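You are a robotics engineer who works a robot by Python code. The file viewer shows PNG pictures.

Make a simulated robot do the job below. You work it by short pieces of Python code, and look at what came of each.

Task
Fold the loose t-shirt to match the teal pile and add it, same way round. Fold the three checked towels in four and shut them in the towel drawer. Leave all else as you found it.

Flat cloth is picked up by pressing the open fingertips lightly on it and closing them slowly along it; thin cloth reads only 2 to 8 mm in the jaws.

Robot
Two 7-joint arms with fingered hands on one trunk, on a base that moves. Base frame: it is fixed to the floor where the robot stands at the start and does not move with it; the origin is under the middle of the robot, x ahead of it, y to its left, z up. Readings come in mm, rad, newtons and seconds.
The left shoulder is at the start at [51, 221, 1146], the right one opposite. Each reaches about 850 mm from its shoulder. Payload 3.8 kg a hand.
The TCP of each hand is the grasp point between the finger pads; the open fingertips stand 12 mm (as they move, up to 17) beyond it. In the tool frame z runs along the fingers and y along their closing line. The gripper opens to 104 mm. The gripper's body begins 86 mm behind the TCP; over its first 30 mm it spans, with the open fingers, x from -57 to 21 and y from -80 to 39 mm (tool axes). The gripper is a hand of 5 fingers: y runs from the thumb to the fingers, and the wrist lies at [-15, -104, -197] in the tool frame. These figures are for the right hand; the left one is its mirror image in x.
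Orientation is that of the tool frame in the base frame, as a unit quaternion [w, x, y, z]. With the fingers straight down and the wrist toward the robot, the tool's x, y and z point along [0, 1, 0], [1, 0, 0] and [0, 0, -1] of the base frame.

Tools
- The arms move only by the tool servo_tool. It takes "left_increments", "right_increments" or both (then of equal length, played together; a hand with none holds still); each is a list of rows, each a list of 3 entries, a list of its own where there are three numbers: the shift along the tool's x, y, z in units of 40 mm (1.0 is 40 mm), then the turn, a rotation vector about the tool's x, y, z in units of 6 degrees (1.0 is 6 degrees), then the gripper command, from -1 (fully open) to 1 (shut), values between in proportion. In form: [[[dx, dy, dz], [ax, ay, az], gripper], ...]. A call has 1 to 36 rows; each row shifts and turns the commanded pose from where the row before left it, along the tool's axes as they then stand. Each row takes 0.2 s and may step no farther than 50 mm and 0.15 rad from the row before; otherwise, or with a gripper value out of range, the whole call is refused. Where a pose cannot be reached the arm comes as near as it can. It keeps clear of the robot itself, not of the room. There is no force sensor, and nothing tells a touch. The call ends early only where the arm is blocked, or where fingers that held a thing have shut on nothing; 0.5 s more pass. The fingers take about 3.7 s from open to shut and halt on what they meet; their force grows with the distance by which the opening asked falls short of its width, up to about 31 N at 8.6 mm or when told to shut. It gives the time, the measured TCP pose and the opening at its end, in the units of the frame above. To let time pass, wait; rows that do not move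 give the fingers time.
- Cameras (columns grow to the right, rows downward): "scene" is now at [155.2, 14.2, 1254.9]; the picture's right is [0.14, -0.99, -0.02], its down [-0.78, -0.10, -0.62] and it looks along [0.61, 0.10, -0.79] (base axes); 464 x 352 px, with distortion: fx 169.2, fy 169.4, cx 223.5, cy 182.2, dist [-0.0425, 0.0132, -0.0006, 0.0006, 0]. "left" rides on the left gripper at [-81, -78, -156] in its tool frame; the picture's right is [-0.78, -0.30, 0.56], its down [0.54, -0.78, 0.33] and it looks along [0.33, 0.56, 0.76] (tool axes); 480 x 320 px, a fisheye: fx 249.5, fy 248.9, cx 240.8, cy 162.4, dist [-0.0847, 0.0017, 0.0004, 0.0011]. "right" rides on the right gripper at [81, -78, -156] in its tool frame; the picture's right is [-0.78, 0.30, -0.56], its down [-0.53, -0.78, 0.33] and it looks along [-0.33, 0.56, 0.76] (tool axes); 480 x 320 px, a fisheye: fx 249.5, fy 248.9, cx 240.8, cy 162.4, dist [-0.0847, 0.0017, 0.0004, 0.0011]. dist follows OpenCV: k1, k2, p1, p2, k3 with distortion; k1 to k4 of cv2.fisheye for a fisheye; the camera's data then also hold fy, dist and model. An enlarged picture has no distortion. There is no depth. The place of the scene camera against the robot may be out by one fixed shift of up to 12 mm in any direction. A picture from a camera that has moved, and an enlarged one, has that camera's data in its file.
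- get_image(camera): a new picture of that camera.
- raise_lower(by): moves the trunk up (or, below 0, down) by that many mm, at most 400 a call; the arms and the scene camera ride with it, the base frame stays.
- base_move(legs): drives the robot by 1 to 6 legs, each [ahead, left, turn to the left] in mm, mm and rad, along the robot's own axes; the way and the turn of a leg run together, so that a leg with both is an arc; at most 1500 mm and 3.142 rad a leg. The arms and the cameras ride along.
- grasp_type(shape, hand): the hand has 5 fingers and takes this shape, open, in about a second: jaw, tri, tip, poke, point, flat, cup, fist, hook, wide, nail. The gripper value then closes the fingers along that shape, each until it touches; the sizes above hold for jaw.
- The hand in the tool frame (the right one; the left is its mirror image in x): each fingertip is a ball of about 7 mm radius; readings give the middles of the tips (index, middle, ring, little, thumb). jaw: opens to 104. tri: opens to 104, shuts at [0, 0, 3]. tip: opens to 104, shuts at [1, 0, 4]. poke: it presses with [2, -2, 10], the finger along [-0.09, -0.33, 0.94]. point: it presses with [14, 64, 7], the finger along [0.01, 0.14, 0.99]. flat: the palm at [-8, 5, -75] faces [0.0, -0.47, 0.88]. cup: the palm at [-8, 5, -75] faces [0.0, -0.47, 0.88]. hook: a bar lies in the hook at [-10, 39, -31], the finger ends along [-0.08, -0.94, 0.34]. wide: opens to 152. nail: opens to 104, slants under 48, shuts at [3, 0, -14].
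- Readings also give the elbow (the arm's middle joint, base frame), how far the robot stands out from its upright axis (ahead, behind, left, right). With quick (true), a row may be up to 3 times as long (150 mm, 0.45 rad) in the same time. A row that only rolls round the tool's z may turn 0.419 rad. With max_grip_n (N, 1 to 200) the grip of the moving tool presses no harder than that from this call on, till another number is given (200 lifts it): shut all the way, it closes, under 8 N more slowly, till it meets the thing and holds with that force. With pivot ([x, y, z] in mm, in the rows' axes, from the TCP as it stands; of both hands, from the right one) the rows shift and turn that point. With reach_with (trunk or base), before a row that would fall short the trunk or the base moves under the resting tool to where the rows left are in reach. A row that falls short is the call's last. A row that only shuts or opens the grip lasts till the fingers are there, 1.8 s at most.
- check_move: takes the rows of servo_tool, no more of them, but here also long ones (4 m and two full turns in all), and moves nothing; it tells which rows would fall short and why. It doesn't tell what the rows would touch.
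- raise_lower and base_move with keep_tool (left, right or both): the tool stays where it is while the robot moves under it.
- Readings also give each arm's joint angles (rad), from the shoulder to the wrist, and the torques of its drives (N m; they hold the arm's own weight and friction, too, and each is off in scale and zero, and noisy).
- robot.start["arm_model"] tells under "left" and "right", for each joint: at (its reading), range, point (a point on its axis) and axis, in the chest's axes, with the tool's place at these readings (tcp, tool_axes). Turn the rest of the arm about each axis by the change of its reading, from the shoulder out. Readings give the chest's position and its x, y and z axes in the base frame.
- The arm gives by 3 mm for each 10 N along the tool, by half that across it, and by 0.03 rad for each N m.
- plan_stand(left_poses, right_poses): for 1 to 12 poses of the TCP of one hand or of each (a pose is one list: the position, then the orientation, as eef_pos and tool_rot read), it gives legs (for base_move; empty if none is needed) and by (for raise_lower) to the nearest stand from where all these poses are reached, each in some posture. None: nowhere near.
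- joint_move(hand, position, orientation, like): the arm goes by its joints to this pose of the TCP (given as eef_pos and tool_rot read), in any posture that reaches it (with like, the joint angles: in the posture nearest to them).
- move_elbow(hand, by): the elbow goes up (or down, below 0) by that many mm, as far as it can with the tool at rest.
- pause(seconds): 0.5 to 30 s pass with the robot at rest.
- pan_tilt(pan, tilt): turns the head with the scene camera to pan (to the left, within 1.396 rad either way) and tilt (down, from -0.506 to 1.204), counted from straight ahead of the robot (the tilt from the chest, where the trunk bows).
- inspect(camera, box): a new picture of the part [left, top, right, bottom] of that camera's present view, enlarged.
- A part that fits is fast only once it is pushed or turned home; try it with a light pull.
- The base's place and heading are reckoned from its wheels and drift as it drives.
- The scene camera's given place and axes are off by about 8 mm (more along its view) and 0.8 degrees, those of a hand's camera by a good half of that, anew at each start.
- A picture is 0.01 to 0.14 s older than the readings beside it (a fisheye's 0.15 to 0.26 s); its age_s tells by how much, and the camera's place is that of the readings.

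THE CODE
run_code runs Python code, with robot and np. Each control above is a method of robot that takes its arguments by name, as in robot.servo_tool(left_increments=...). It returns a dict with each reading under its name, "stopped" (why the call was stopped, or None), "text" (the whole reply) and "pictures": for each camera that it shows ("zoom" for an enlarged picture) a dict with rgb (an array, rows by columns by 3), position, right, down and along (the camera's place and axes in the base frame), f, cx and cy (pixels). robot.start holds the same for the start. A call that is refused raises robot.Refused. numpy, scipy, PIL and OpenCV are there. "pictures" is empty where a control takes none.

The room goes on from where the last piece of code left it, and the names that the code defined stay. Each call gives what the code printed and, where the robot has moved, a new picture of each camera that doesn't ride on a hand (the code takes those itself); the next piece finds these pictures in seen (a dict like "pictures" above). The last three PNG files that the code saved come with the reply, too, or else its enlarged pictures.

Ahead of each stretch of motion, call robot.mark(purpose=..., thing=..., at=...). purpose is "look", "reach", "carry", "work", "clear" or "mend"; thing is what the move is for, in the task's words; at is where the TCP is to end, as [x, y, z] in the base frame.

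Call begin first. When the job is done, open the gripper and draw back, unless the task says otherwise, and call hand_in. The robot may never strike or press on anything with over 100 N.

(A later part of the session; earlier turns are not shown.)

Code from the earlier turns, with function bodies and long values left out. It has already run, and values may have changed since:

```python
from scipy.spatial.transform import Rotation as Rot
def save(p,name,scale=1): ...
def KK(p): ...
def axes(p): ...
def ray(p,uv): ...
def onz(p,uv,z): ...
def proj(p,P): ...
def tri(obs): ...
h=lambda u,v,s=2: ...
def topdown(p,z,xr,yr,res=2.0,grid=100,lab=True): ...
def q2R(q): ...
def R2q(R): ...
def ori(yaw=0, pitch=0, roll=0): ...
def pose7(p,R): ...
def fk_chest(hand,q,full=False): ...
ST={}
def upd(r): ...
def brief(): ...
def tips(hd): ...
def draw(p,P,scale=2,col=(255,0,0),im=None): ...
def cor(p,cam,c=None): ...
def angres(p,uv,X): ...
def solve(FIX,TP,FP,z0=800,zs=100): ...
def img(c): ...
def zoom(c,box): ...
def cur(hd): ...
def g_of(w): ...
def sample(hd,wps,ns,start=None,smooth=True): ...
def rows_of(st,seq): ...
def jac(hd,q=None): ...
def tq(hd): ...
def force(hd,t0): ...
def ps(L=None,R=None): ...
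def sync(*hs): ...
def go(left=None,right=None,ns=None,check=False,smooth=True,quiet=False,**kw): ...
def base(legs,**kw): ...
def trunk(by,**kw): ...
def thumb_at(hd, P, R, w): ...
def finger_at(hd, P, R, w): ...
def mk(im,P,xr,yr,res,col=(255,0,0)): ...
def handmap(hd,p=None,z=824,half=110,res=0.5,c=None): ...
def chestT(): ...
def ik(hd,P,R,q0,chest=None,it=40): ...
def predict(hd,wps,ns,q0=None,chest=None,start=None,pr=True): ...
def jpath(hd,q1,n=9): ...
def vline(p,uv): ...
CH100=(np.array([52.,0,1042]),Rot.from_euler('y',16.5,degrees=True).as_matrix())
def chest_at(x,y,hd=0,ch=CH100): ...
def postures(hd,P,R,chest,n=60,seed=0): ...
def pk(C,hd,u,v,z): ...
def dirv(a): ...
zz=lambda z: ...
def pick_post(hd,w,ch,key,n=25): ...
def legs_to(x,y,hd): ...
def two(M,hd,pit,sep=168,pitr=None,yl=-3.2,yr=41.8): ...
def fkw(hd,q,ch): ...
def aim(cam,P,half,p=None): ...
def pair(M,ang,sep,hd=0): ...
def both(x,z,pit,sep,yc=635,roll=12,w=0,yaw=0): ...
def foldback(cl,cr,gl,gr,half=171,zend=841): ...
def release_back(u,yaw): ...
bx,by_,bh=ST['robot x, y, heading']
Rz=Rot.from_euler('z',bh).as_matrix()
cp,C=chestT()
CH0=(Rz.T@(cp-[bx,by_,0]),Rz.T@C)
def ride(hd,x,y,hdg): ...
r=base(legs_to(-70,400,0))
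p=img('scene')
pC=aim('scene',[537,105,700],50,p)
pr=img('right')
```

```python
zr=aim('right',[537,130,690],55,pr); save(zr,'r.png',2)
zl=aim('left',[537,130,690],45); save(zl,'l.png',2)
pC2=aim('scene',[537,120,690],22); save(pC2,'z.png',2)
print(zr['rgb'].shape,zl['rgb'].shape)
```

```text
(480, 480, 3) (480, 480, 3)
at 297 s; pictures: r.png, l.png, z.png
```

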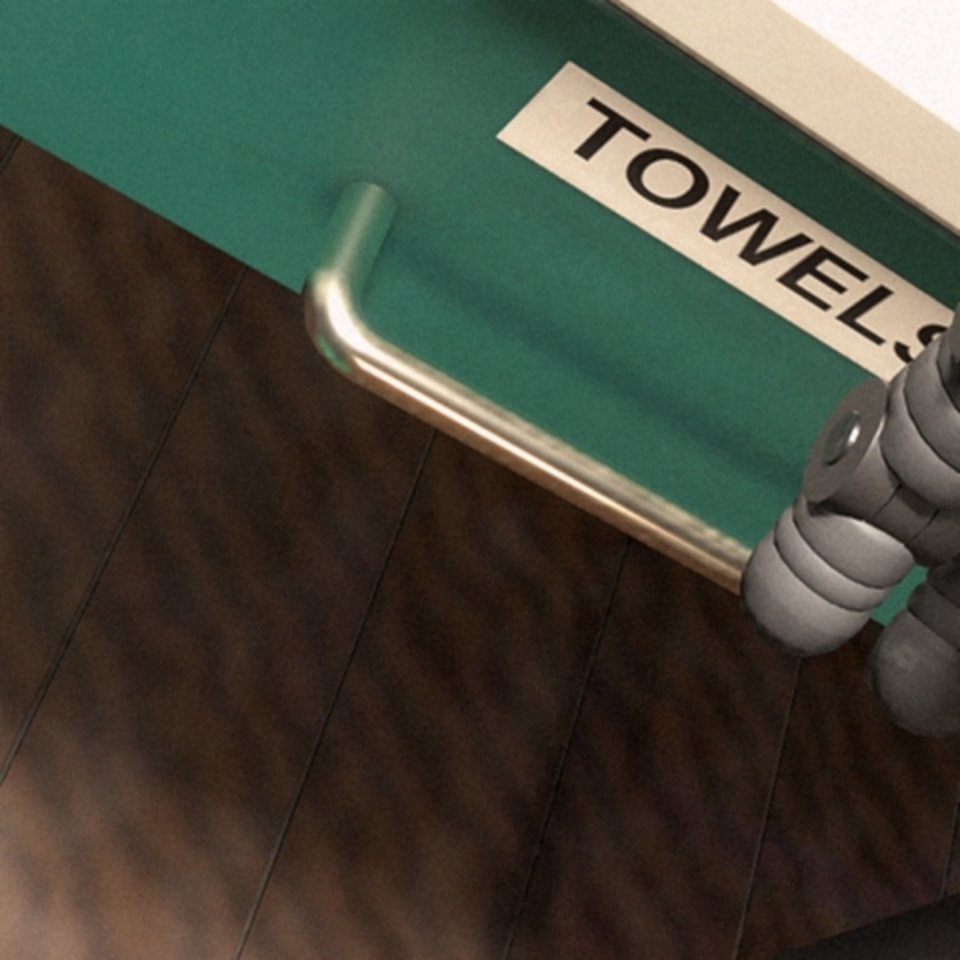

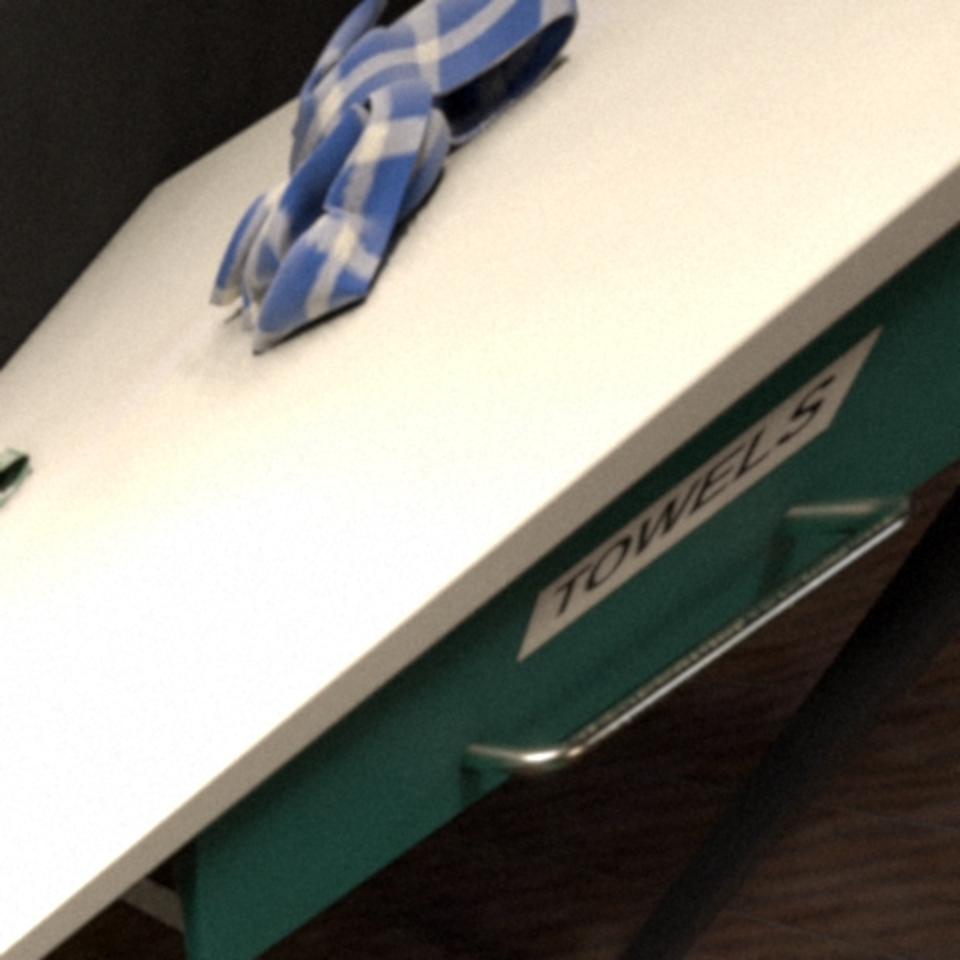

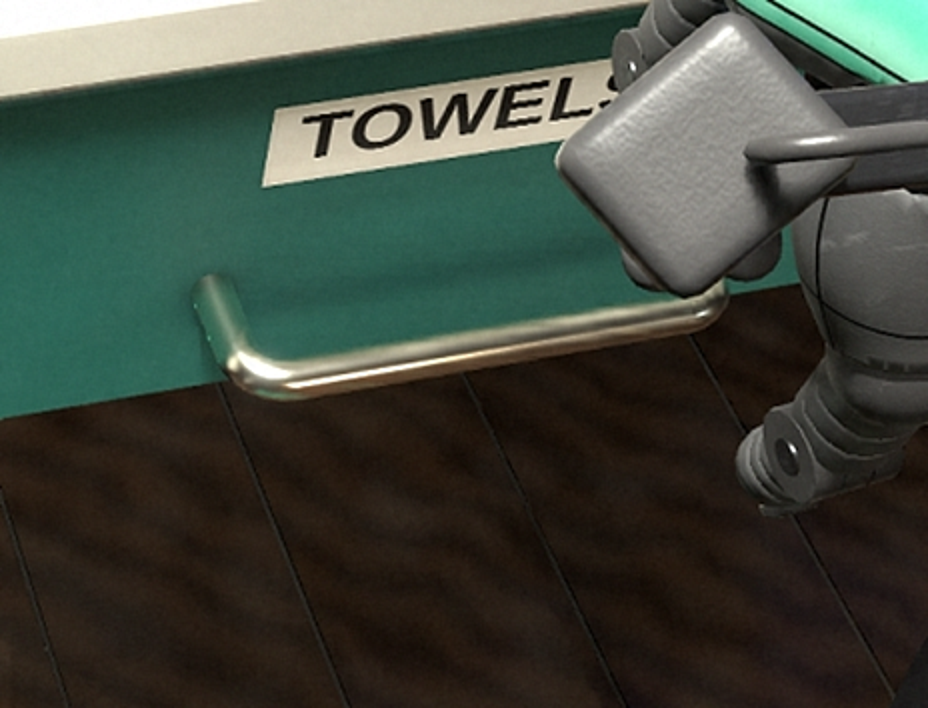

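```python
print('label LL',tri([(zr,h(497,137)),(zl,h(517,661)),(pC2,h(262,187))]))
print('label UL',tri([(zr,h(569,61)),(zl,h(541,589)),(pC2,h(275,109))]))
print('post root',tri([(zr,h(369,200)),(zl,h(475,756)),(pC2,h(210,292))]))
print('bend',tri([(zr,h(335,325)),(zl,h(548,760)),(pC2,h(250,372))]))
print('right bend',tri([(zl,h(903,510)),(pC2,h(708,305))]))
# bar line: intersect planes of the bar seen from right cam and left cam / scene
def plane(p,a,b):
    o,d1=np.array(p['position']),ray(p,a);d2=ray(p,b)
    d1=np.array(d1).reshape(-1)[-3:];d2=np.array(d2).reshape(-1)[-3:]
    n=np.cross(d1,d2);n/=np.linalg.norm(n);return n,n@o
pl=[plane(zr,h(400,378),h(720,556)),plane(zl,h(600,728),h(880,526)),plane(pC2,h(310,378),h(660,320))]
for y in (150,110,70):
    A=np.array([[n[0],n[2]] for n,d in pl]);b=np.array([d-n[1]*y for n,d in pl]);s=np.linalg.lstsq(A,b,rcond=None)[0];print(y,s.round(1),(A@s-b).round(1))
pl=[plane(zr,h(780,3),h(955,120)),plane(zl,h(30,905),h(930,183)),plane(pC,h(5,262),h(500,183))]
for y in (250,110):
    A=np.array([[n[0],n[2]] for n,d in pl]);b=np.array([d-n[1]*y for n,d in pl]);s=np.linalg.lstsq(A,b,rcond=None)[0];print('table edge',y,s.round(1),(A@s-b).round(1))
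```

```text
label LL (array([574.466, 173.378, 734.922]), [2.3, 1.2, 1.1])
label UL (array([573.257, 174.215, 767.089]), [1.7, 0.5, 1.2])
post root (array([572.927, 184.066, 694.16 ]), [4.0, 3.1, 0.9])
bend (array([541.558, 180.21 , 694.853]), [2.5, 1.9, 1.4])
right bend (array([540.383,  46.61 , 698.276]), [0.9, 0.9])
150 [542.  689.9] [ 2.1 -0.7 -1.4]
110 [548.5 682.2] [ 1.8 -0.7 -1.2]
70 [555.  674.5] [ 1.6 -0.6 -1. ]
table edge 250 [558.4 822.9] [-1.6  1.9 -0.3]
table edge 110 [589.4 798.9] [ 0.9 -1.   0.2]
at 297 s; pictures: none, as the robot has not moved
```

```python
Rh=ori(0,44,-4);BAR=np.array([540,125,695.]);zd=Rh[:,2];yd=Rh[:,1]
G=BAR+10*zd-2*yd
W=[([440,140,820],ori(-1,25,-2),30),(G-45*zd,Rh,28)]
predict('right',W+[(G,Rh,28)],[4,5,3])
if go(right=W,ns=[4,5],check=True):
    robot.mark(purpose='reach',thing='towel drawer handle',at=G.round().tolist())
    go(right=W,ns=[4,5])
    pr2=img('right');zr2=aim('right',BAR+[0,20,0],90,pr2);save(zr2,'r.png',2)
    pC3=aim('scene',[530,125,705],22);save(pC3,'z.png',2);brief();print(tips('right'))
```

```text
right [440. 140. 820.] e 0 0.00 elb [  47.  -92. 1058.] wr [262. 135. 955.] [ 0.44  1.3  -0.88  2.22 -0.15 -0.89  1.5 ]
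right [514. 127. 719.] e 0 0.00 elb [ 58. -26. 950.] wr [302. 126. 789.] [ 0.35  0.87 -0.89  1.6  -1.09 -0.71  2.03]
right [545. 124. 686.] e 0 0.00 elb [ 81.   3. 931.] wr [333. 123. 756.] [ 0.43  0.75 -0.91  1.36 -1.23 -0.64  2.16]
max step 26 mm 0.088 rad; every row is in reach
right at [513.5 127.2 719.7] err [-0.8 -0.2  1. ] ang 0.008 w 28.3
left [411.3 592.  893.8] ypr [-2.8  5.4  0.2] w 32.9 elb [85.0, 856.0, 994.0] q [0.579, 0.963, -0.588, 2.306, 0.539, -1.4, 0.866]
right [513.5 127.2 719.7] ypr [-0.2 43.8 -3.5] w 28.3 elb [57.0, -27.2, 951.2] q [0.346, 0.878, -0.885, 1.607, -1.084, -0.709, 2.028]
t 300.1 base [-57.8, 402.1, 0.016] chest [-47.1, 402.9, 1152.4] [0.99, 0.0118, -0.1409] trunk [-225.0, 232.0] out [600.0, 390.0, 530.0, 510.0]
[[530.983 132.82  730.957]
 [532.157 116.198 732.429]
 [528.346  99.592 735.925]
 [521.302  84.677 747.137]
 [498.641 126.265 701.527]]
at 300 s; pictures: scene, r.png, z.png
```

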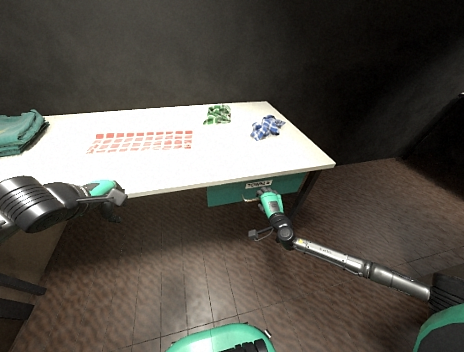

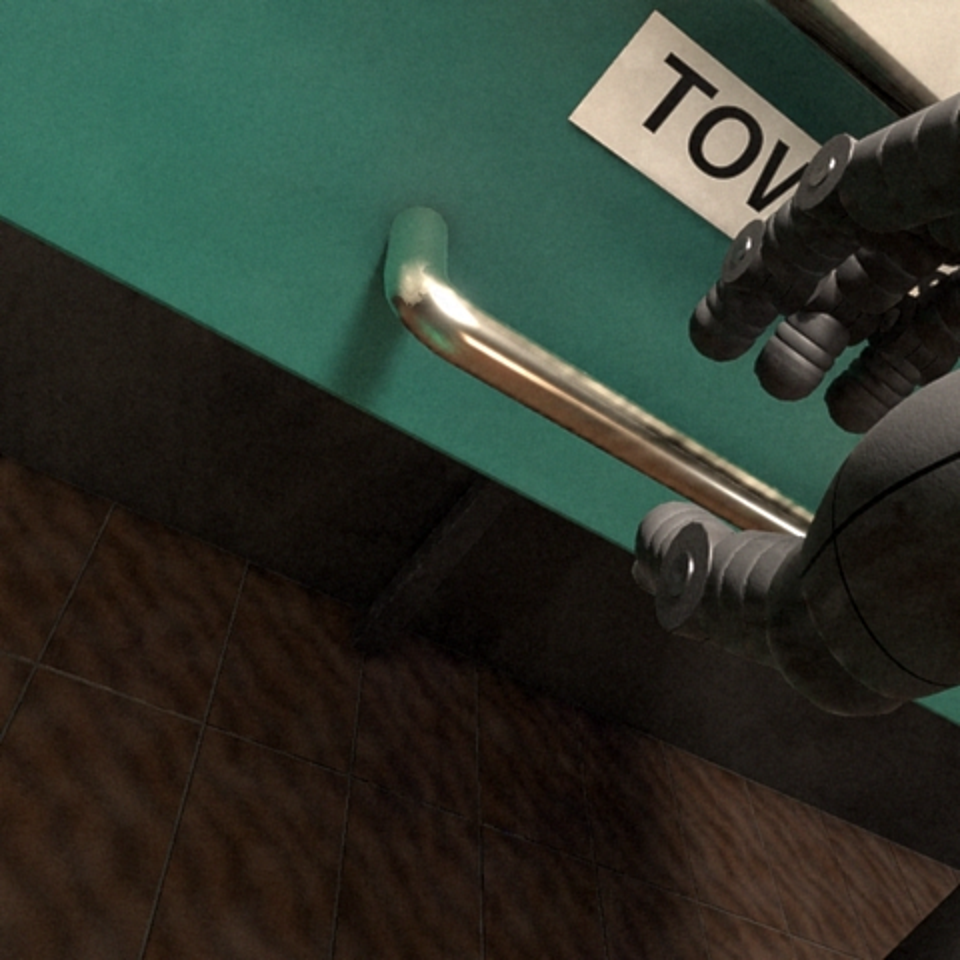

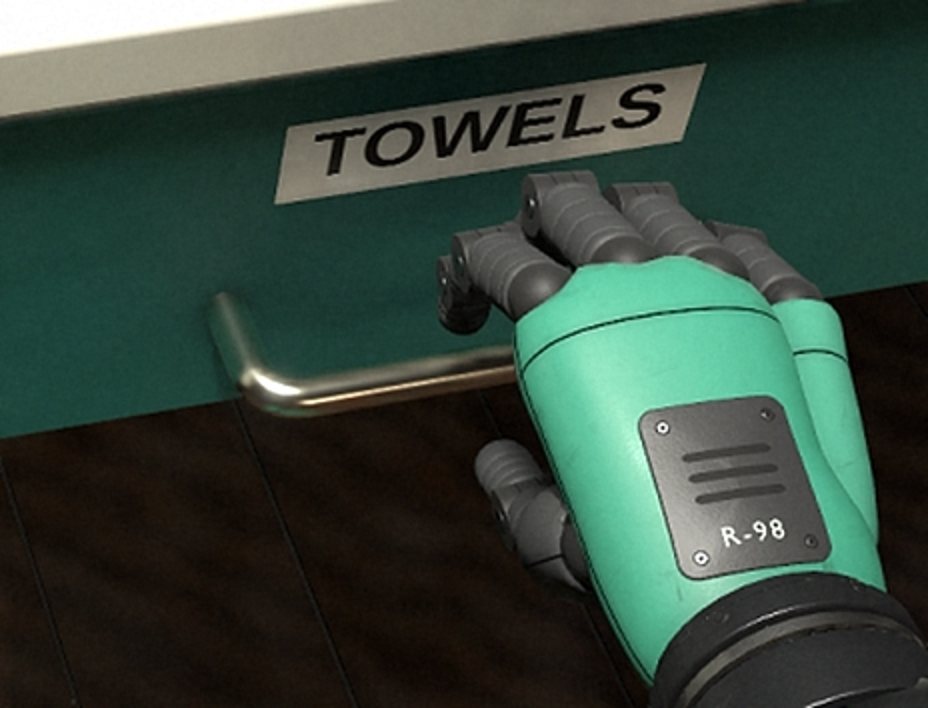

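```python
print('label LL',tri([(zr,h(497,137)),(zr2,h(569,119))]),tri([(zr,h(497,137)),(zr2,h(569,119)),(zl,h(517,661))]))
print('bend',tri([(zr,h(335,325)),(zr2,h(425,312))]),tri([(zr,h(335,325)),(zr2,h(425,312)),(zl,h(548,760))]))
pl=[plane(zr,h(400,378),h(720,556)),plane(zr2,h(500,362),h(780,525))]
for y in (160,125,90):
    A=np.array([[n[0],n[2]] for n,d in pl]);b=np.array([d-n[1]*y for n,d in pl]);s=np.linalg.lstsq(A,b,rcond=None)[0];print(y,s.round(1))
print('index tip',tri([(zr2,h(722,327)),(pC3,h(463,312))]),'thumb',tri([(zr2,h(670,535)),(pC3,h(503,468))]))
print(proj(zr2,tips('right'))*2)
print('PIP mid',tri([(zr2,h(826,172)),(pC3,h(460,257))]))
```

```text
label LL (array([574.413, 172.89 , 738.324]), [0.7, 0.7]) (array([573.616, 173.527, 737.303]), [1.4, 1.7, 2.6])
bend (array([543.366, 178.126, 695.843]), [0.9, 0.9]) (array([541.665, 178.817, 695.51 ]), [1.7, 1.6, 2.6])
160 [539.7 696.7]
125 [540.2 697.2]
90 [540.7 697.7]
index tip (array([529.405, 133.529, 731.373]), [0.5, 0.5]) thumb (array([497.147, 129.946, 704.384]), [0.6, 0.6])
[[719.159 324.75 ]
 [783.002 358.814]
 [856.602 395.845]
 [954.815 409.567]
 [676.169 552.077]]
PIP mid (array([517.962, 144.573, 768.102]), [1.1, 1.1])
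at 300 s; pictures: none, as the robot has not moved
```

```python
BAR=np.array([541,125,696.]);G=BAR+11*zd-1*yd
go(right=[(G,Rh,28)],ns=[4])
go(right=[(G,Rh,0)],ns=[4],max_grip_n=200)
print(ST['right_grip_width']);tq0=np.array(ST['right_joint torques']) if 'right_joint torques' in ST else None
print([k for k in ST.keys()])
zr3=aim('right',BAR+[0,20,0],90);save(zr3,'r.png',2)
```

```text
right at [545.3 124.3 688.6] err [-2.6  0.1  1.2] ang 0.004 w 28.1
right at [546.  124.4 685.3] err [-1.9  0.2 -2.1] ang 0.006 w 6.0
6.0
['stopped', 'time', 'left_eef_pos', 'left_tool_rot', 'left_grip_width', 'left_shape', 'left_fingertips', 'left_joint angles', 'left_joint torques', 'left_elbow', 'right_eef_pos', 'right_tool_rot', 'right_grip_width', 'right_shape', 'right_fingertips', 'right_joint angles', 'right_joint torques', 'right_elbow', 'trunk travel left (down, up)', 'robot x, y, heading', 'stands out', 'chest position', 'chest axes', 'head pan, tilt', 'arm_model', "left joints allow a turn about the tool's z of", "right joints allow a turn about the tool's z of", 'stopped in row 22 (right hand)']
at 303 s; pictures: scene, r.png
```

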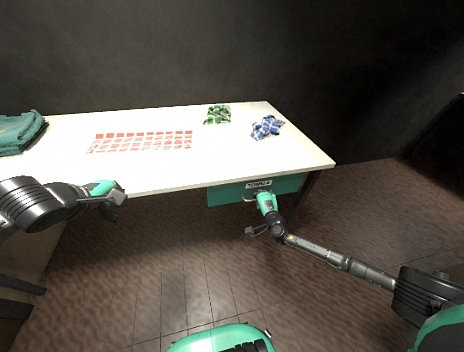

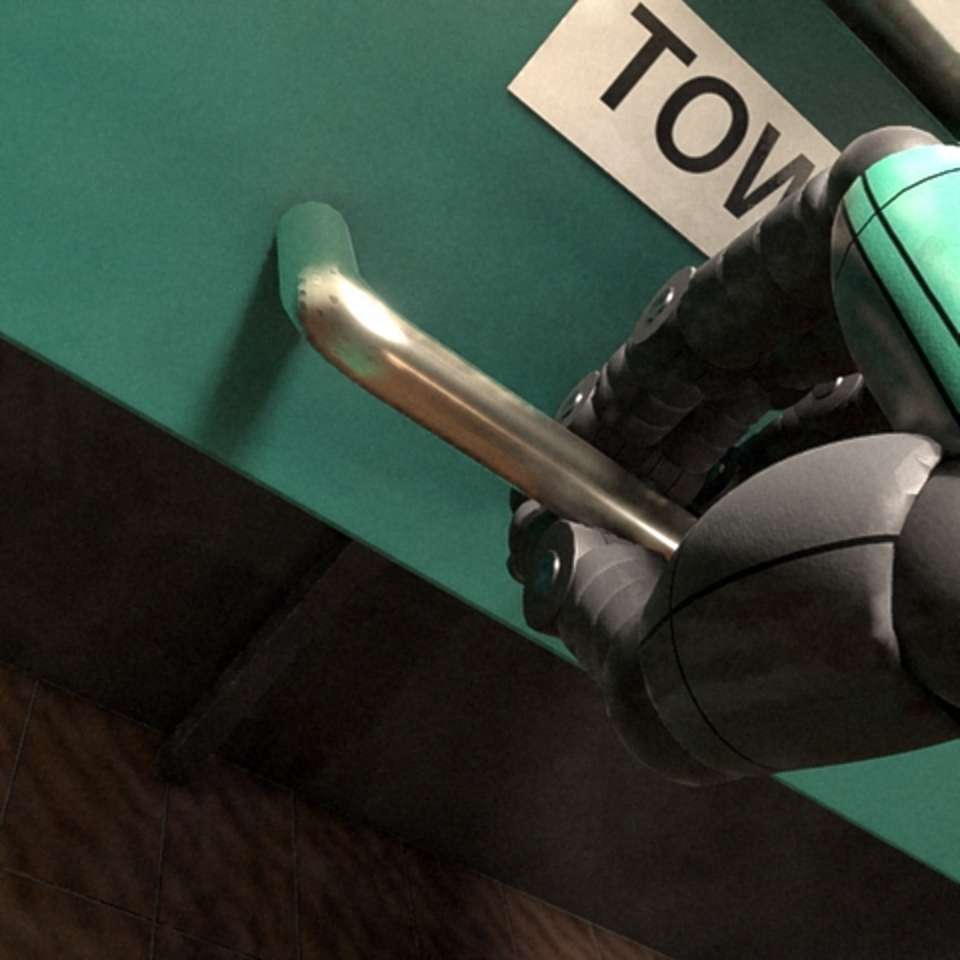

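```python
ud=dirv(0.9);G0=G+[-1,0,-1]
robot.mark(purpose='work',thing='towel drawer',at=(G0-ud*200).round().tolist())
print(ST['right_joint torques'])
go(right=[(G0-ud*20,Rh,0),(G0-ud*180,Rh,0),(G0-ud*200,Rh,0)],ns=[3,8,2])
print(ST['right_joint torques'])
z=aim('scene',[480,115,720],70);save(z,'z.png',2)
```

```text
[11.74, 7.44, 11.42, 5.03, -1.66, -2.2, 0.34]
right at [352.5 120.1 684.9] err [ 5.6 -1.  -1.5] ang 0.010 w 2.2
[2.37, 9.29, 4.62, 4.6, -1.9, -2.61, 0.29]
at 306 s; pictures: scene, z.png
```

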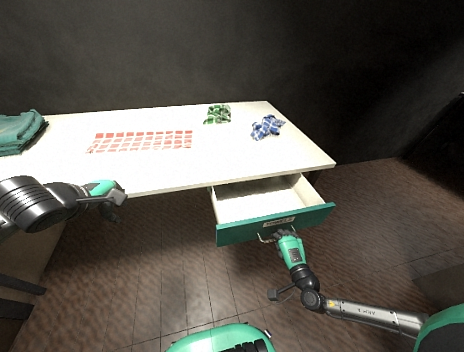

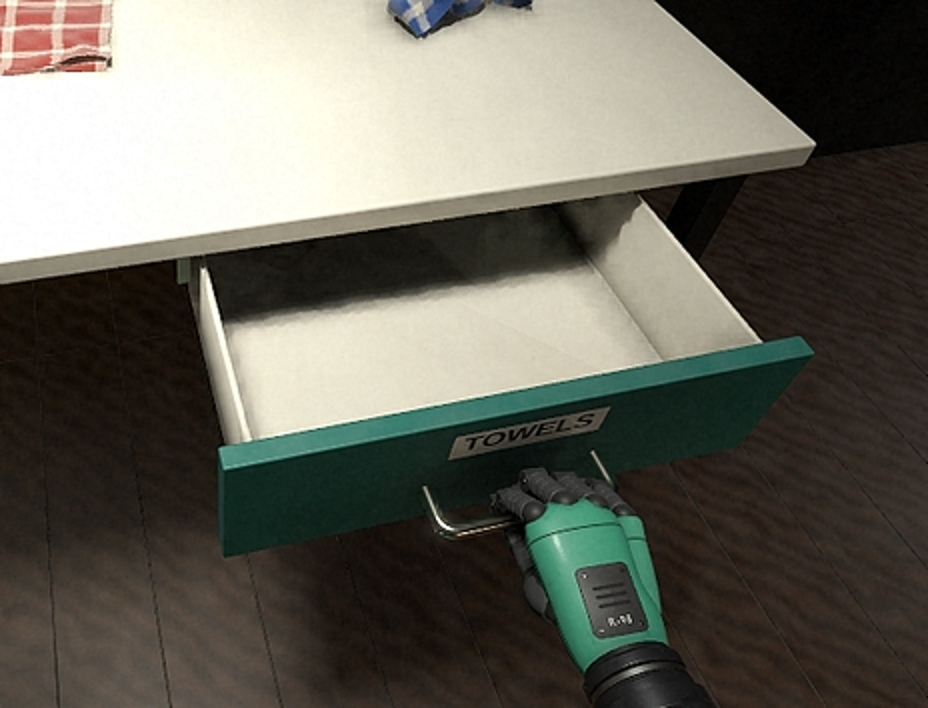

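```python
robot.mark(purpose='work',thing='towel drawer',at=(G0-ud*340).round().tolist())
T=200
for step in (40,30,20,20,20,20):
    T+=step
    r=go(right=[(G0-ud*T,Rh,0)],ns=[3 if step>25 else 2])
    e=cur('right')[0][0]-(G0-ud*T)[0];print(T,round(e,1),ST['right_joint torques'])
    if e>10 or r.get('stopped'): break
z=aim('scene',[440,115,720],80);save(z,'z.png',2);brief()
```

```text
right at [312.8 119.3 684.5] err [ 5.9 -1.2 -1.9] ang 0.011 w 2.2
240 5.9 [1.57, 8.79, 3.76, 4.77, -1.9, -2.89, 0.24]
right at [283.  118.6 684.9] err [ 6.1 -1.4 -1.5] ang 0.014 w 2.2
270 6.1 [0.85, 8.05, 2.57, 4.62, -1.99, -2.77, 0.33]
right at [263.3 118.5 684.7] err [ 6.4 -1.2 -1.7] ang 0.014 w 1.9
290 6.4 [-0.14, 8.67, 1.62, 4.78, -1.96, -2.72, 0.39]
right at [243.3 118.5 684.6] err [ 6.4 -0.9 -1.8] ang 0.016 w 1.2
310 6.4 [-0.78, 7.81, 0.42, 4.11, -1.55, -2.49, 0.33]
right at [223.1 117.8 684.7] err [ 6.2 -1.2 -1.7] ang 0.016 w 1.2
330 6.2 [-1.21, 7.98, 0.12, 4.65, -2.03, -2.8, 0.37]
right at [203.4 117.3 684.5] err [ 6.5 -1.4 -1.9] ang 0.016 w 1.0
350 6.5 [-2.08, 8.11, -0.99, 4.56, -1.98, -2.73, 0.36]
left [412.6 591.8 893.2] ypr [-2.8  5.3  0.2] w 32.9 elb [86.0, 855.8, 994.0] q [0.579, 0.963, -0.588, 2.306, 0.541, -1.4, 0.866]
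right [203.4 117.3 684.5] ypr [ 1.2 43.9 -4.4] w 1.0 elb [-45.9, -79.0, 1020.0] q [-0.295, 1.187, -1.087, 1.951, -1.546, -1.363, 2.346]
t 311.8 base [-57.8, 402.1, 0.016] chest [-45.7, 402.2, 1152.0] [0.9897, 0.0119, -0.1427] trunk [-225.0, 232.0] out [530.0, 390.0, 530.0, 560.0]
at 312 s; pictures: scene, z.png
```

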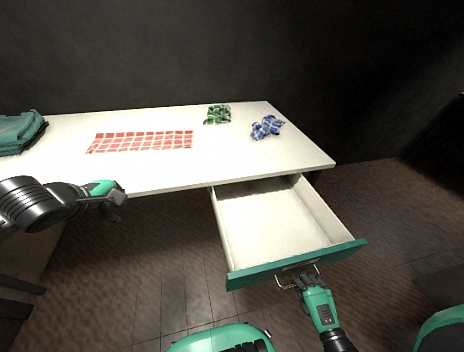

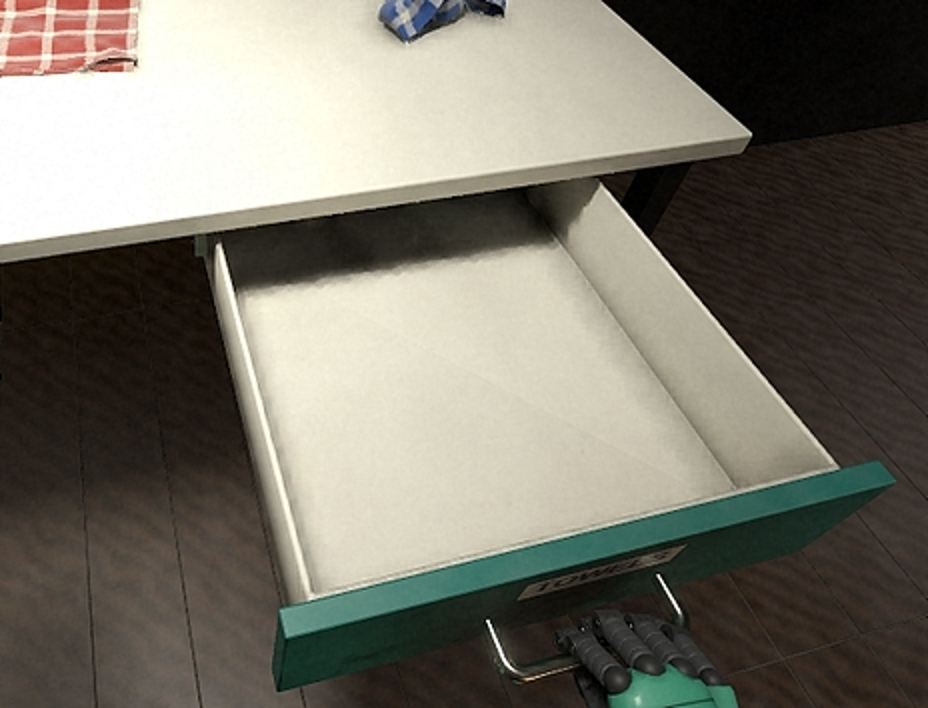

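```python
zS=z
P=cur('right')[0].copy();P[2]=686.5
W=[(P+[1,0,0],Rh,26),(P-40*zd,Rh,28),(P+[-25,15,120],ori(0,25,-3),34),([300,170,930],ori(0,5,0),40)]
ns=[4,3,4,5]
predict('right',W,ns)
if go(right=W,ns=ns,check=True):
    robot.mark(purpose='clear',thing='towel drawer handle',at=[300,170,930])
    go(right=W,ns=ns)
    pr=img('right');save(pr,'r.png',2);pl_=img('left');save(pl_,'l.png',2)
    zS2=aim('scene',[400,115,720],80);save(zS2,'z.png',2);brief()
```

```text
right [204. 117. 686.] e 0 0.00 elb [ -45.  -79. 1019.] wr [ -8. 116. 756.] [-0.3   1.18 -1.08  1.96 -1.53 -1.37  2.34]
right [176. 120. 715.] e 0 0.00 elb [ -45.  -89. 1040.] wr [-37. 119. 785.] [-0.37  1.26 -1.11  2.07 -1.56 -1.46  2.31]
right [178. 132. 806.] e 28 0.06 elb [   8. -112. 1142.] wr [ -7. 116. 905.] [-0.2   1.66 -1.25  2.51 -1.22 -1.35  2.23]
right [300. 170. 930.] e 46 0.10 elb [  32. -110. 1144.] wr [ 242.  143. 1123.] [ 1.73  1.56 -1.68  2.51  0.95 -1.16  1.09]
max step 46 mm 0.083 rad; right hand would fall short: row 11, 12, 13, 14, 15, 16 (row 11: joint 4 at its end (1 is at the shoulder); short by 25.0 mm and 0.087 rad; the last pose is in reach with the trunk moved by 100.0 mm; with reach_with the robot looks for a place from which the rows are in reach)
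at 312 s; pictures: scene
```

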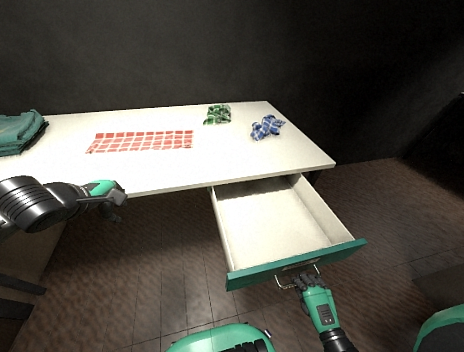

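```python
W=[(P+[1,0,0],Rh,26),(P-38*zd,ori(0,48,-4),28),([190,105,835],ori(0,58,-4),34),([310,120,875],ori(8,48,0),40),([440,170,900],ori(25,20,0),44)]
ns=[4,3,4,4,5]
predict('right',W,ns)
if go(right=W,ns=ns,check=True):
    robot.mark(purpose='clear',thing='towel drawer handle',at=[440,170,900])
    go(right=W,ns=ns)
    pr=img('right');save(pr,'r.png',2);pl_=img('left');save(pl_,'l.png',2)
    zS2=aim('scene',[400,115,720],80);save(zS2,'z.png',2);brief()
```

```text
right [204. 117. 686.] e 0 0.00 elb [ -45.  -79. 1019.] wr [ -8. 116. 756.] [-0.3   1.18 -1.08  1.96 -1.53 -1.37  2.34]
right [177. 120. 714.] e 0 0.00 elb [ -50.  -83. 1029.] wr [-40. 119. 769.] [-0.36  1.21 -1.11  2.01 -1.62 -1.5   2.34]
right [190. 105. 835.] e 0 0.00 elb [ -12. -108. 1102.] wr [-33. 104. 851.] [-0.43  1.51 -1.1   2.31 -1.67 -1.73  2.31]
right [310. 120. 875.] e 0 0.00 elb [  41. -103. 1200.] wr [ 98.  75. 929.] [-0.21  1.87 -0.85  2.47 -1.25 -1.27  2.48]
right [440. 170. 900.] e 0 0.00 elb [ 107.  -56. 1278.] wr [ 296.   86. 1050.] [-0.37  2.18 -0.02  2.22 -0.43 -0.33  2.34]
max step 39 mm 0.114 rad; every row is in reach
right at [440.2 169.4 900. ] err [ 0.2 -0.6  0. ] ang 0.004 w 44.2
left [411.1 591.9 894. ] ypr [-2.8  5.4  0.2] w 32.9 elb [85.0, 856.1, 995.0] q [0.579, 0.963, -0.588, 2.306, 0.539, -1.398, 0.866]
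right [440.2 169.4 900. ] ypr [25.1 20.2  0. ] w 44.2 elb [106.0, -55.0, 1279.1] q [-0.377, 2.185, -0.019, 2.217, -0.459, -0.33, 2.37]
t 317.7 base [-57.8, 402.1, 0.016] chest [-47.4, 402.5, 1152.9] [0.99, 0.0118, -0.1405] trunk [-225.0, 232.0] out [550.0, 390.0, 530.0, 540.0]
at 318 s; pictures: scene, r.png, l.png, z.png
```

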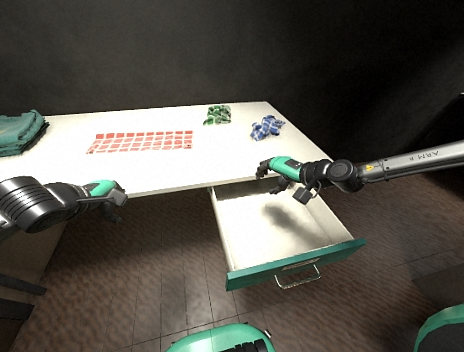

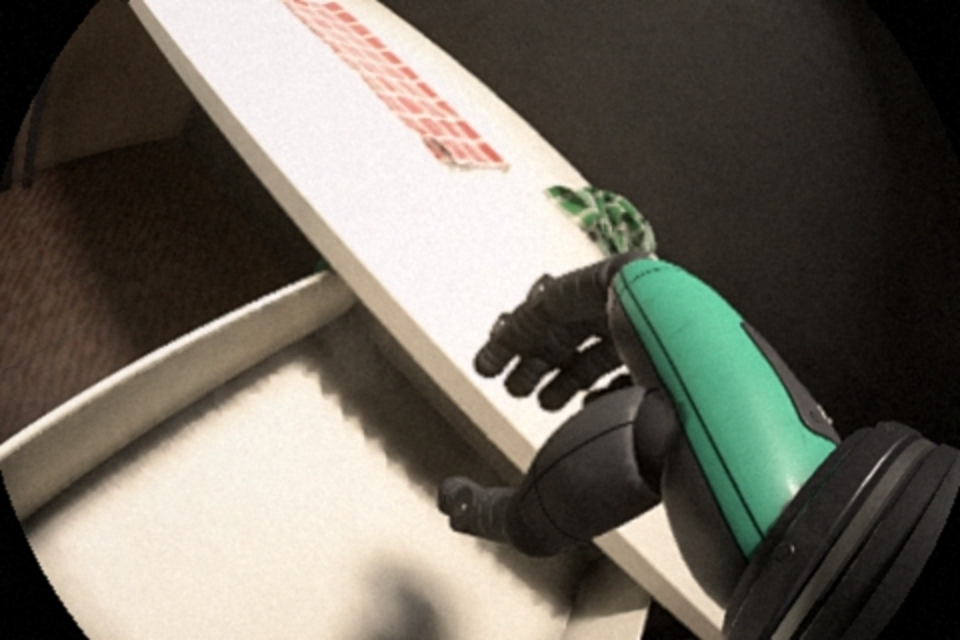

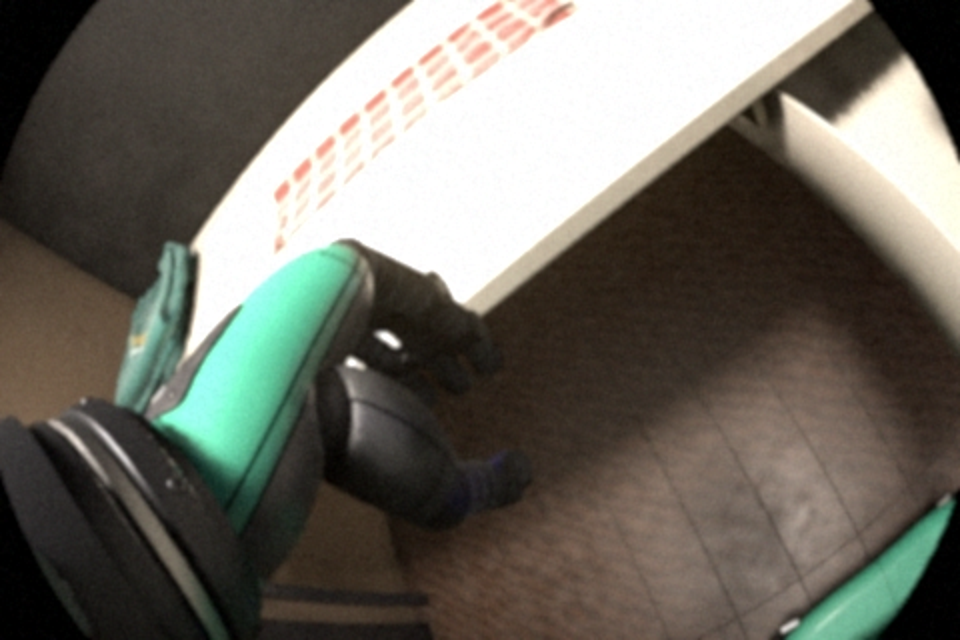

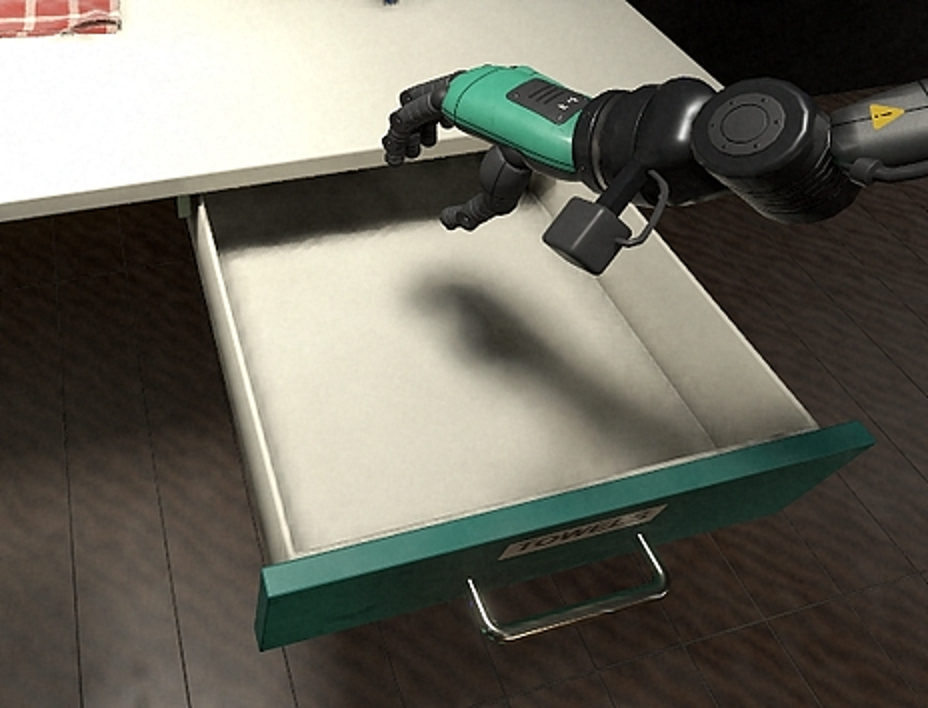

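```python
zr4=aim('right',[640,280,680],70,pr);save(zr4,'r.png',2)
zr5=aim('right',[640,-60,680],45,pr);save(zr5,'r2.png',2)
print('front top corners',[onz(zS2,h(u,v),z0).round() for z0 in (785,) for u,v in [(262,567),(268,598),(860,420),(875,442)]])
print('handle bends',[onz(zS2,h(u,v),696).round() for u,v in [(493,635),(662,590)]])
for z0 in (650,660):print('floor right edge',z0,[onz(zS2,h(u,v),z0).round() for u,v in [(530,195),(600,285),(715,445)]])
for z0 in (760,775):print('wall tops',z0,[onz(zS2,h(u,v),z0).round() for u,v in [(203,207),(292,552),(652,228),(815,425)]])
print('table edge',[onz(zS2,h(u,v),821).round() for u,v in [(5,202),(380,150)]])
print(CH0,CH100)
ps_=img('scene');save(aim('scene',[200,400,500],50,ps_),'z.png',2)
```

```text
front top corners [array([[242., 331., 785.]]), array([[224., 331., 785.]]), array([[ 255., -126.,  785.]]), array([[ 238., -123.,  785.]])]
handle bends [array([[193., 172., 696.]]), array([[196.,  36., 696.]])]
floor right edge 650 [array([[625., -95., 650.]]), array([[ 485., -106.,  650.]]), array([[ 301., -113.,  650.]])]
floor right edge 660 [array([[617., -87., 660.]]), array([[479., -98., 660.]]), array([[ 298., -105.,  660.]])]
wall tops 760 [array([[573., 316., 760.]]), array([[254., 307., 760.]]), array([[ 471., -107.,  760.]]), array([[ 266., -113.,  760.]])]
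wall tops 775 [array([[559., 318., 775.]]), array([[250., 309., 775.]]), array([[461., -93., 775.]]), array([[261., -99., 775.]])]
table edge [array([[551., 488., 821.]]), array([[560., 150., 821.]])]
(array([  10.011,   -2.25 , 1151.9  ]), array([[ 0.99 , -0.   ,  0.141],
       [ 0.   ,  1.   ,  0.   ],
       [-0.141,  0.   ,  0.99 ]])) (array([  52.,    0., 1042.]), array([[ 0.959,  0.   ,  0.284],
       [ 0.   ,  1.   ,  0.   ],
       [-0.284,  0.   ,  0.959]]))
at 318 s; pictures: r.png, r2.png, z.png
```

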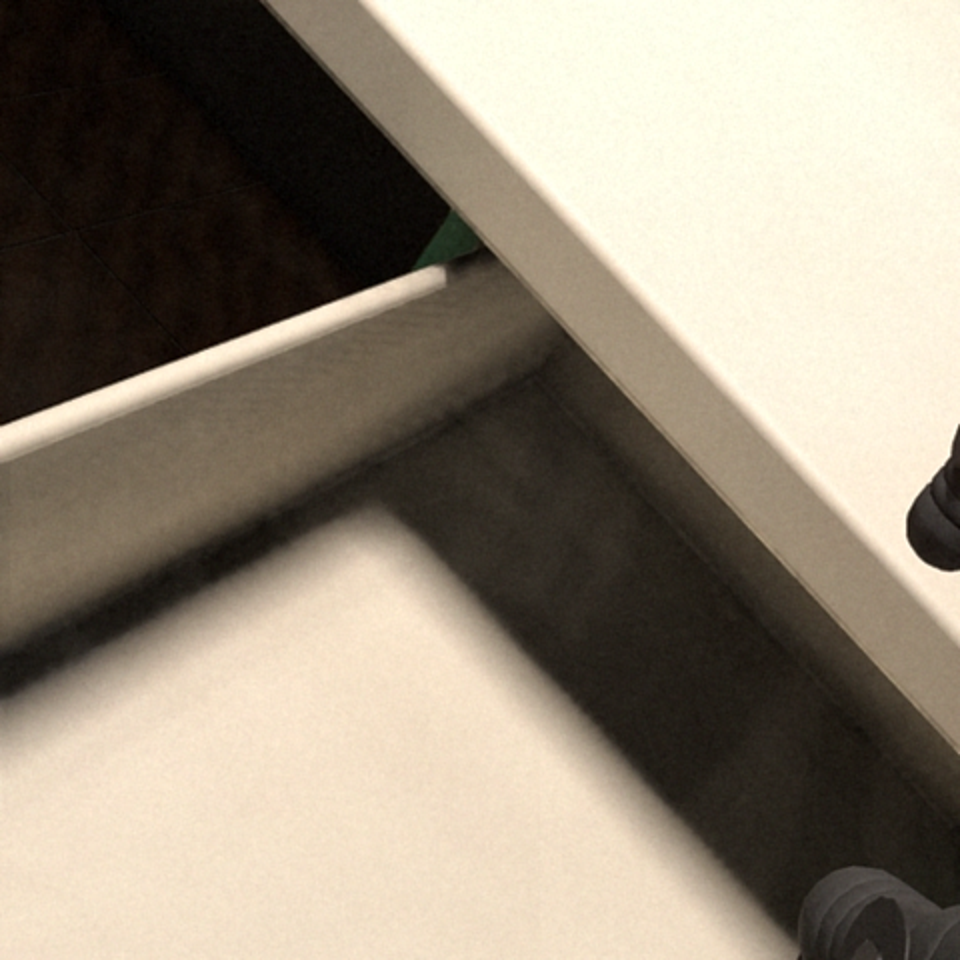

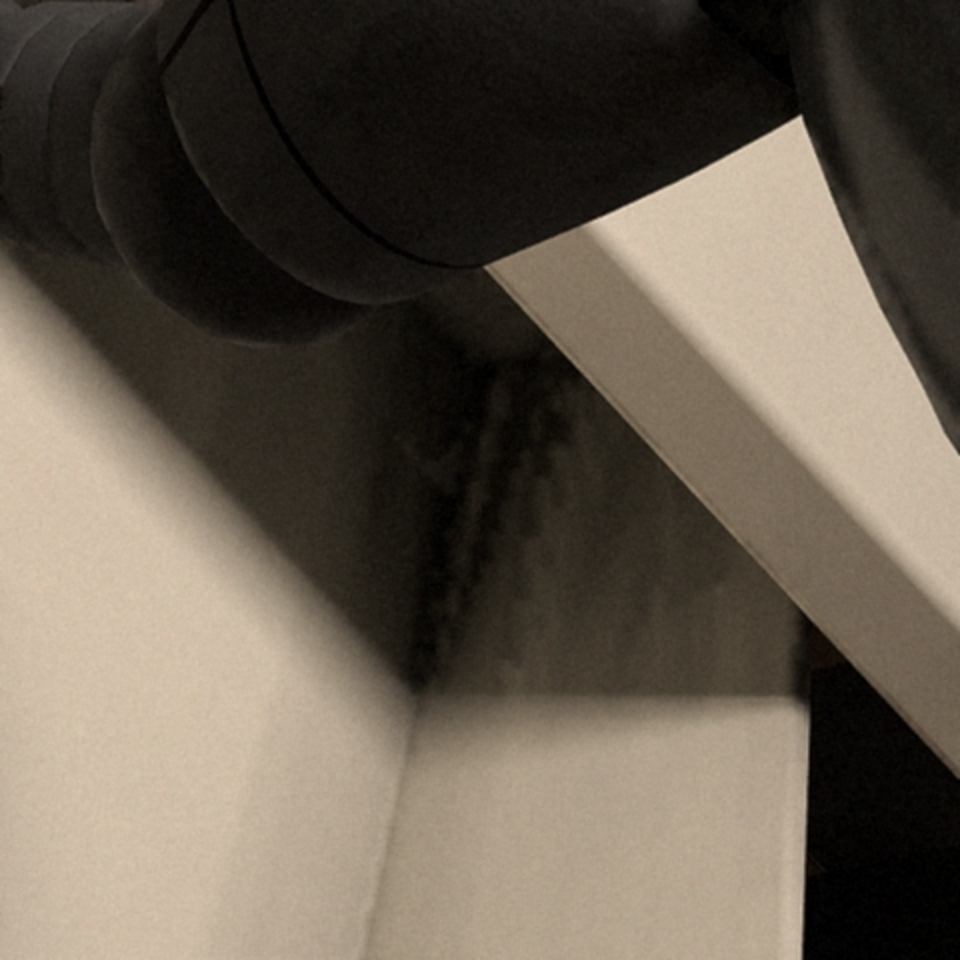

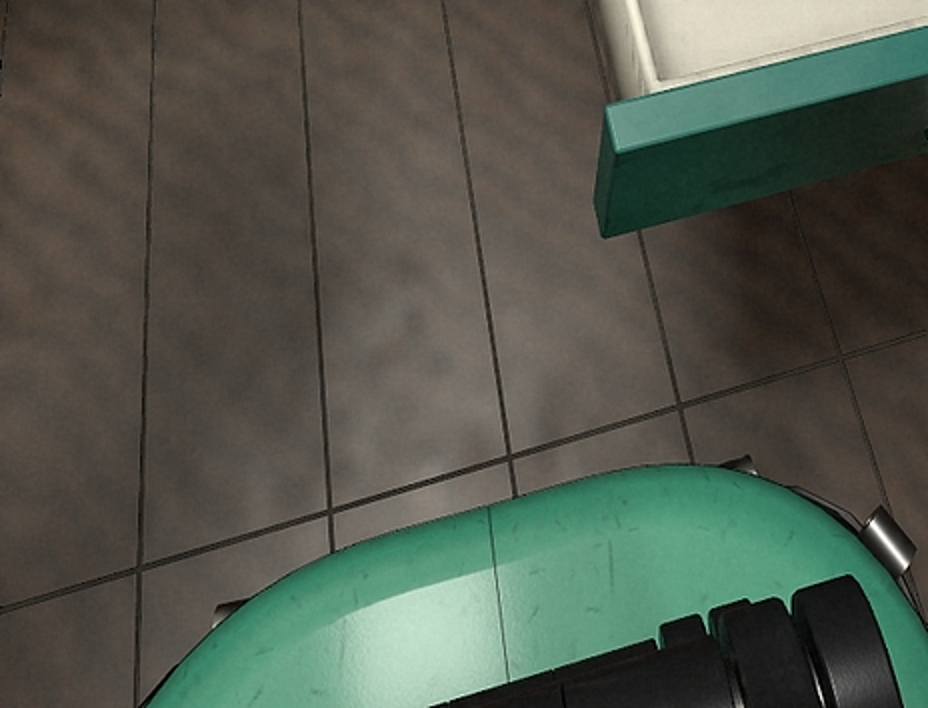

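```python
pl=[plane(zr5,h(415,705),h(365,955)),plane(zS2,h(600,285),h(715,445))]
for x in (350,450,550):
    A=np.array([[n[1],n[2]] for n,d in pl]);b=np.array([d-n[0]*x for n,d in pl]);print(x,np.linalg.solve(A,b).round(1))
for z0 in (650,660): print('back-left corner',onz(zr4,h(538,372),z0).round(),'left floor edge',onz(zr4,h(0,655),z0).round(),'right floor edge',onz(zr5,h(415,705),z0).round(),onz(zr5,h(365,955),z0).round())
for z0 in (760,775): print('left wall top inner',onz(zr4,h(440,285),z0).round(),onz(zr4,h(0,460),z0).round(),'right wall top',onz(zr5,h(806,700),z0).round(),onz(zr5,h(802,955),z0).round())
zk=aim('scene',[200,400,500],50,ps_)
for z0 in (300,500,600,700,800): print(z0,'base front',onz(zk,h(490,505),z0).round(),'knee',onz(zk,h(555,670),z0).round(),onz(zk,h(850,575),z0).round())
```

```text
350 [  2.3 789.8]
450 [-65.1 702.2]
550 [-132.5  614.7]
back-left corner [[700. 325. 650.]] left floor edge [[481. 317. 650.]] right floor edge [[618. -99. 650.]] [[ 563. -102.  650.]]
back-left corner [[689. 321. 660.]] left floor edge [[476. 314. 660.]] right floor edge [[609. -91. 660.]] [[555. -94. 660.]]
left wall top inner [[573. 320. 760.]] [[449. 316. 760.]] right wall top [[ 597. -102.  760.]] [[ 550. -105.  760.]]
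left wall top inner [[557. 312. 775.]] [[440. 309. 775.]] right wall top [[579. -85. 775.]] [[535. -88. 775.]]
300 base front [[165. 399. 300.]] knee [[ 85. 373. 300.]] [[ 89. 186. 300.]]
500 base front [[152. 397. 500.]] knee [[ 89. 375. 500.]] [[ 92. 227. 500.]]
600 base front [[146. 395. 600.]] knee [[ 91. 377. 600.]] [[ 93. 248. 600.]]
700 base front [[139. 394. 700.]] knee [[ 92. 378. 700.]] [[ 94. 268. 700.]]
800 base front [[133. 393. 800.]] knee [[ 94. 379. 800.]] [[ 96. 289. 800.]]
at 318 s; pictures: 488_zoom.png
```

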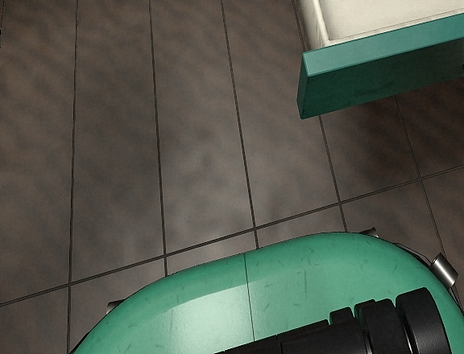

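```python
chT=chest_at(340,640,0,ch=CH0);chD=chest_at(-50,150,0,ch=CH0)
for hd,P,R in (('right',[959,609,831],ori(86,0,0)),('left',[834,618,831],ori(-94,0,0))):
    o=postures(hd,P,R,chT,n=30);print(hd,len(o))
    for q,pts in o[::max(1,len(o)//6)]: print(q.round(2),pts[3].round(),pts[5].round())
for hd,P,R in (('right',[473,60,672],ori(90,15,0)),('left',[345,60,672],ori(-90,-15,0))):
    o=postures(hd,P,R,chD,n=30);print(hd,len(o))
    for q,pts in o[::max(1,len(o)//6)]: print(q.round(2),pts[3].round(),pts[5].round())
```

```text
right 24
[ 1.09 -0.14 -0.06  0.79  0.6  -1.58 -1.3 ] [ 641.  458. 1001.] [ 966.  504. 1028.]
[ 1.14  0.04 -0.48  0.79  1.02 -1.46 -1.19] [ 649.  417. 1010.] [ 966.  504. 1028.]
[ 1.16  0.08 -0.59  0.79  1.13 -1.43 -1.17] [ 652.  408. 1015.] [ 967.  504. 1028.]
[ 1.26  0.19 -0.92  0.79  1.45 -1.31 -1.13] [ 659.  386. 1035.] [ 966.  504. 1028.]
[ 1.36  0.24 -1.21  0.79  1.72 -1.2  -1.13] [ 666.  373. 1058.] [ 966.  504. 1028.]
[ 1.49  0.27 -1.53  0.79  2.03 -1.09 -1.17] [ 672.  367. 1085.] [ 966.  504. 1028.]
left 23
[ 0.68 -0.13 -0.27  1.47  0.68 -1.79 -1.11] [562. 814. 913.] [ 856.  721. 1028.]
[ 0.76  0.08 -0.5   1.47  0.95 -1.64 -0.97] [581. 869. 924.] [ 856.  721. 1028.]
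[ 0.8   0.14 -0.56  1.47  1.02 -1.59 -0.94] [587. 884. 931.] [ 856.  721. 1028.]
[ 0.87  0.23 -0.69  1.47  1.14 -1.5  -0.89] [598. 908. 946.] [ 856.  721. 1028.]
[ 1.03  0.38 -0.97  1.47  1.38 -1.31 -0.83] [618. 945. 984.] [ 856.  721. 1028.]
[ 1.23  0.47 -1.24  1.47  1.59 -1.14 -0.81] [ 635.  966. 1027.] [ 856.  721. 1028.]
[ 1.4   0.5  -1.48  1.47  1.77 -1.   -0.83] [ 647.  973. 1066.] [ 856.  721. 1028.]
[ 1.63  0.49 -1.8   1.47  2.04 -0.83 -0.91] [ 659.  970. 1117.] [ 856.  721. 1028.]
right 21
[ 0.65  0.1  -0.11  0.94  1.05 -1.47 -1.65] [166. -98. 906.] [488. -92. 836.]
[ 0.66 -0.1   0.25  0.94  0.68 -1.6  -1.76] [169. -52. 908.] [488. -92. 836.]
[ 0.66  0.17 -0.24  0.94  1.18 -1.41 -1.62] [ 168. -115.  910.] [488. -92. 836.]
[ 0.69  0.25 -0.41  0.94  1.35 -1.33 -1.6 ] [ 172. -135.  917.] [488. -92. 836.]
[ 0.75  0.35 -0.63  0.95  1.55 -1.24 -1.59] [ 179. -156.  929.] [488. -92. 836.]
[ 0.9   0.47 -1.04  0.95  1.92 -1.07 -1.62] [ 197. -184.  960.] [488. -92. 836.]
[ 1.34  0.5  -1.98  0.94  2.86 -0.83 -1.93] [ 246. -189. 1037.] [488. -92. 836.]
left 25
[ 0.41 -0.15 -0.63  1.4   0.34 -1.47 -0.92] [ 97. 308. 877.] [360. 110. 890.]
[ 0.48 -0.06 -0.75  1.4   0.47 -1.43 -0.82] [116. 331. 880.] [360. 110. 890.]
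[ 0.27 -0.4  -0.36  1.4   0.03 -1.51 -1.17] [ 60. 245. 887.] [360. 110. 890.]
[ 0.73  0.13 -1.1   1.4   0.78 -1.26 -0.59] [173. 380. 910.] [360. 110. 890.]
[ 0.96  0.2  -1.4   1.4   1.01 -1.09 -0.44] [215. 400. 950.] [360. 110. 890.]
[ 1.17  0.21 -1.67  1.4   1.2  -0.93 -0.35] [247. 401. 993.] [360. 110. 890.]
[ 1.75 -0.12 -2.47  1.4   2.08 -0.33 -0.41] [ 288.  317. 1135.] [360. 110. 890.]
at 318 s; pictures: none, as the robot has not moved
```

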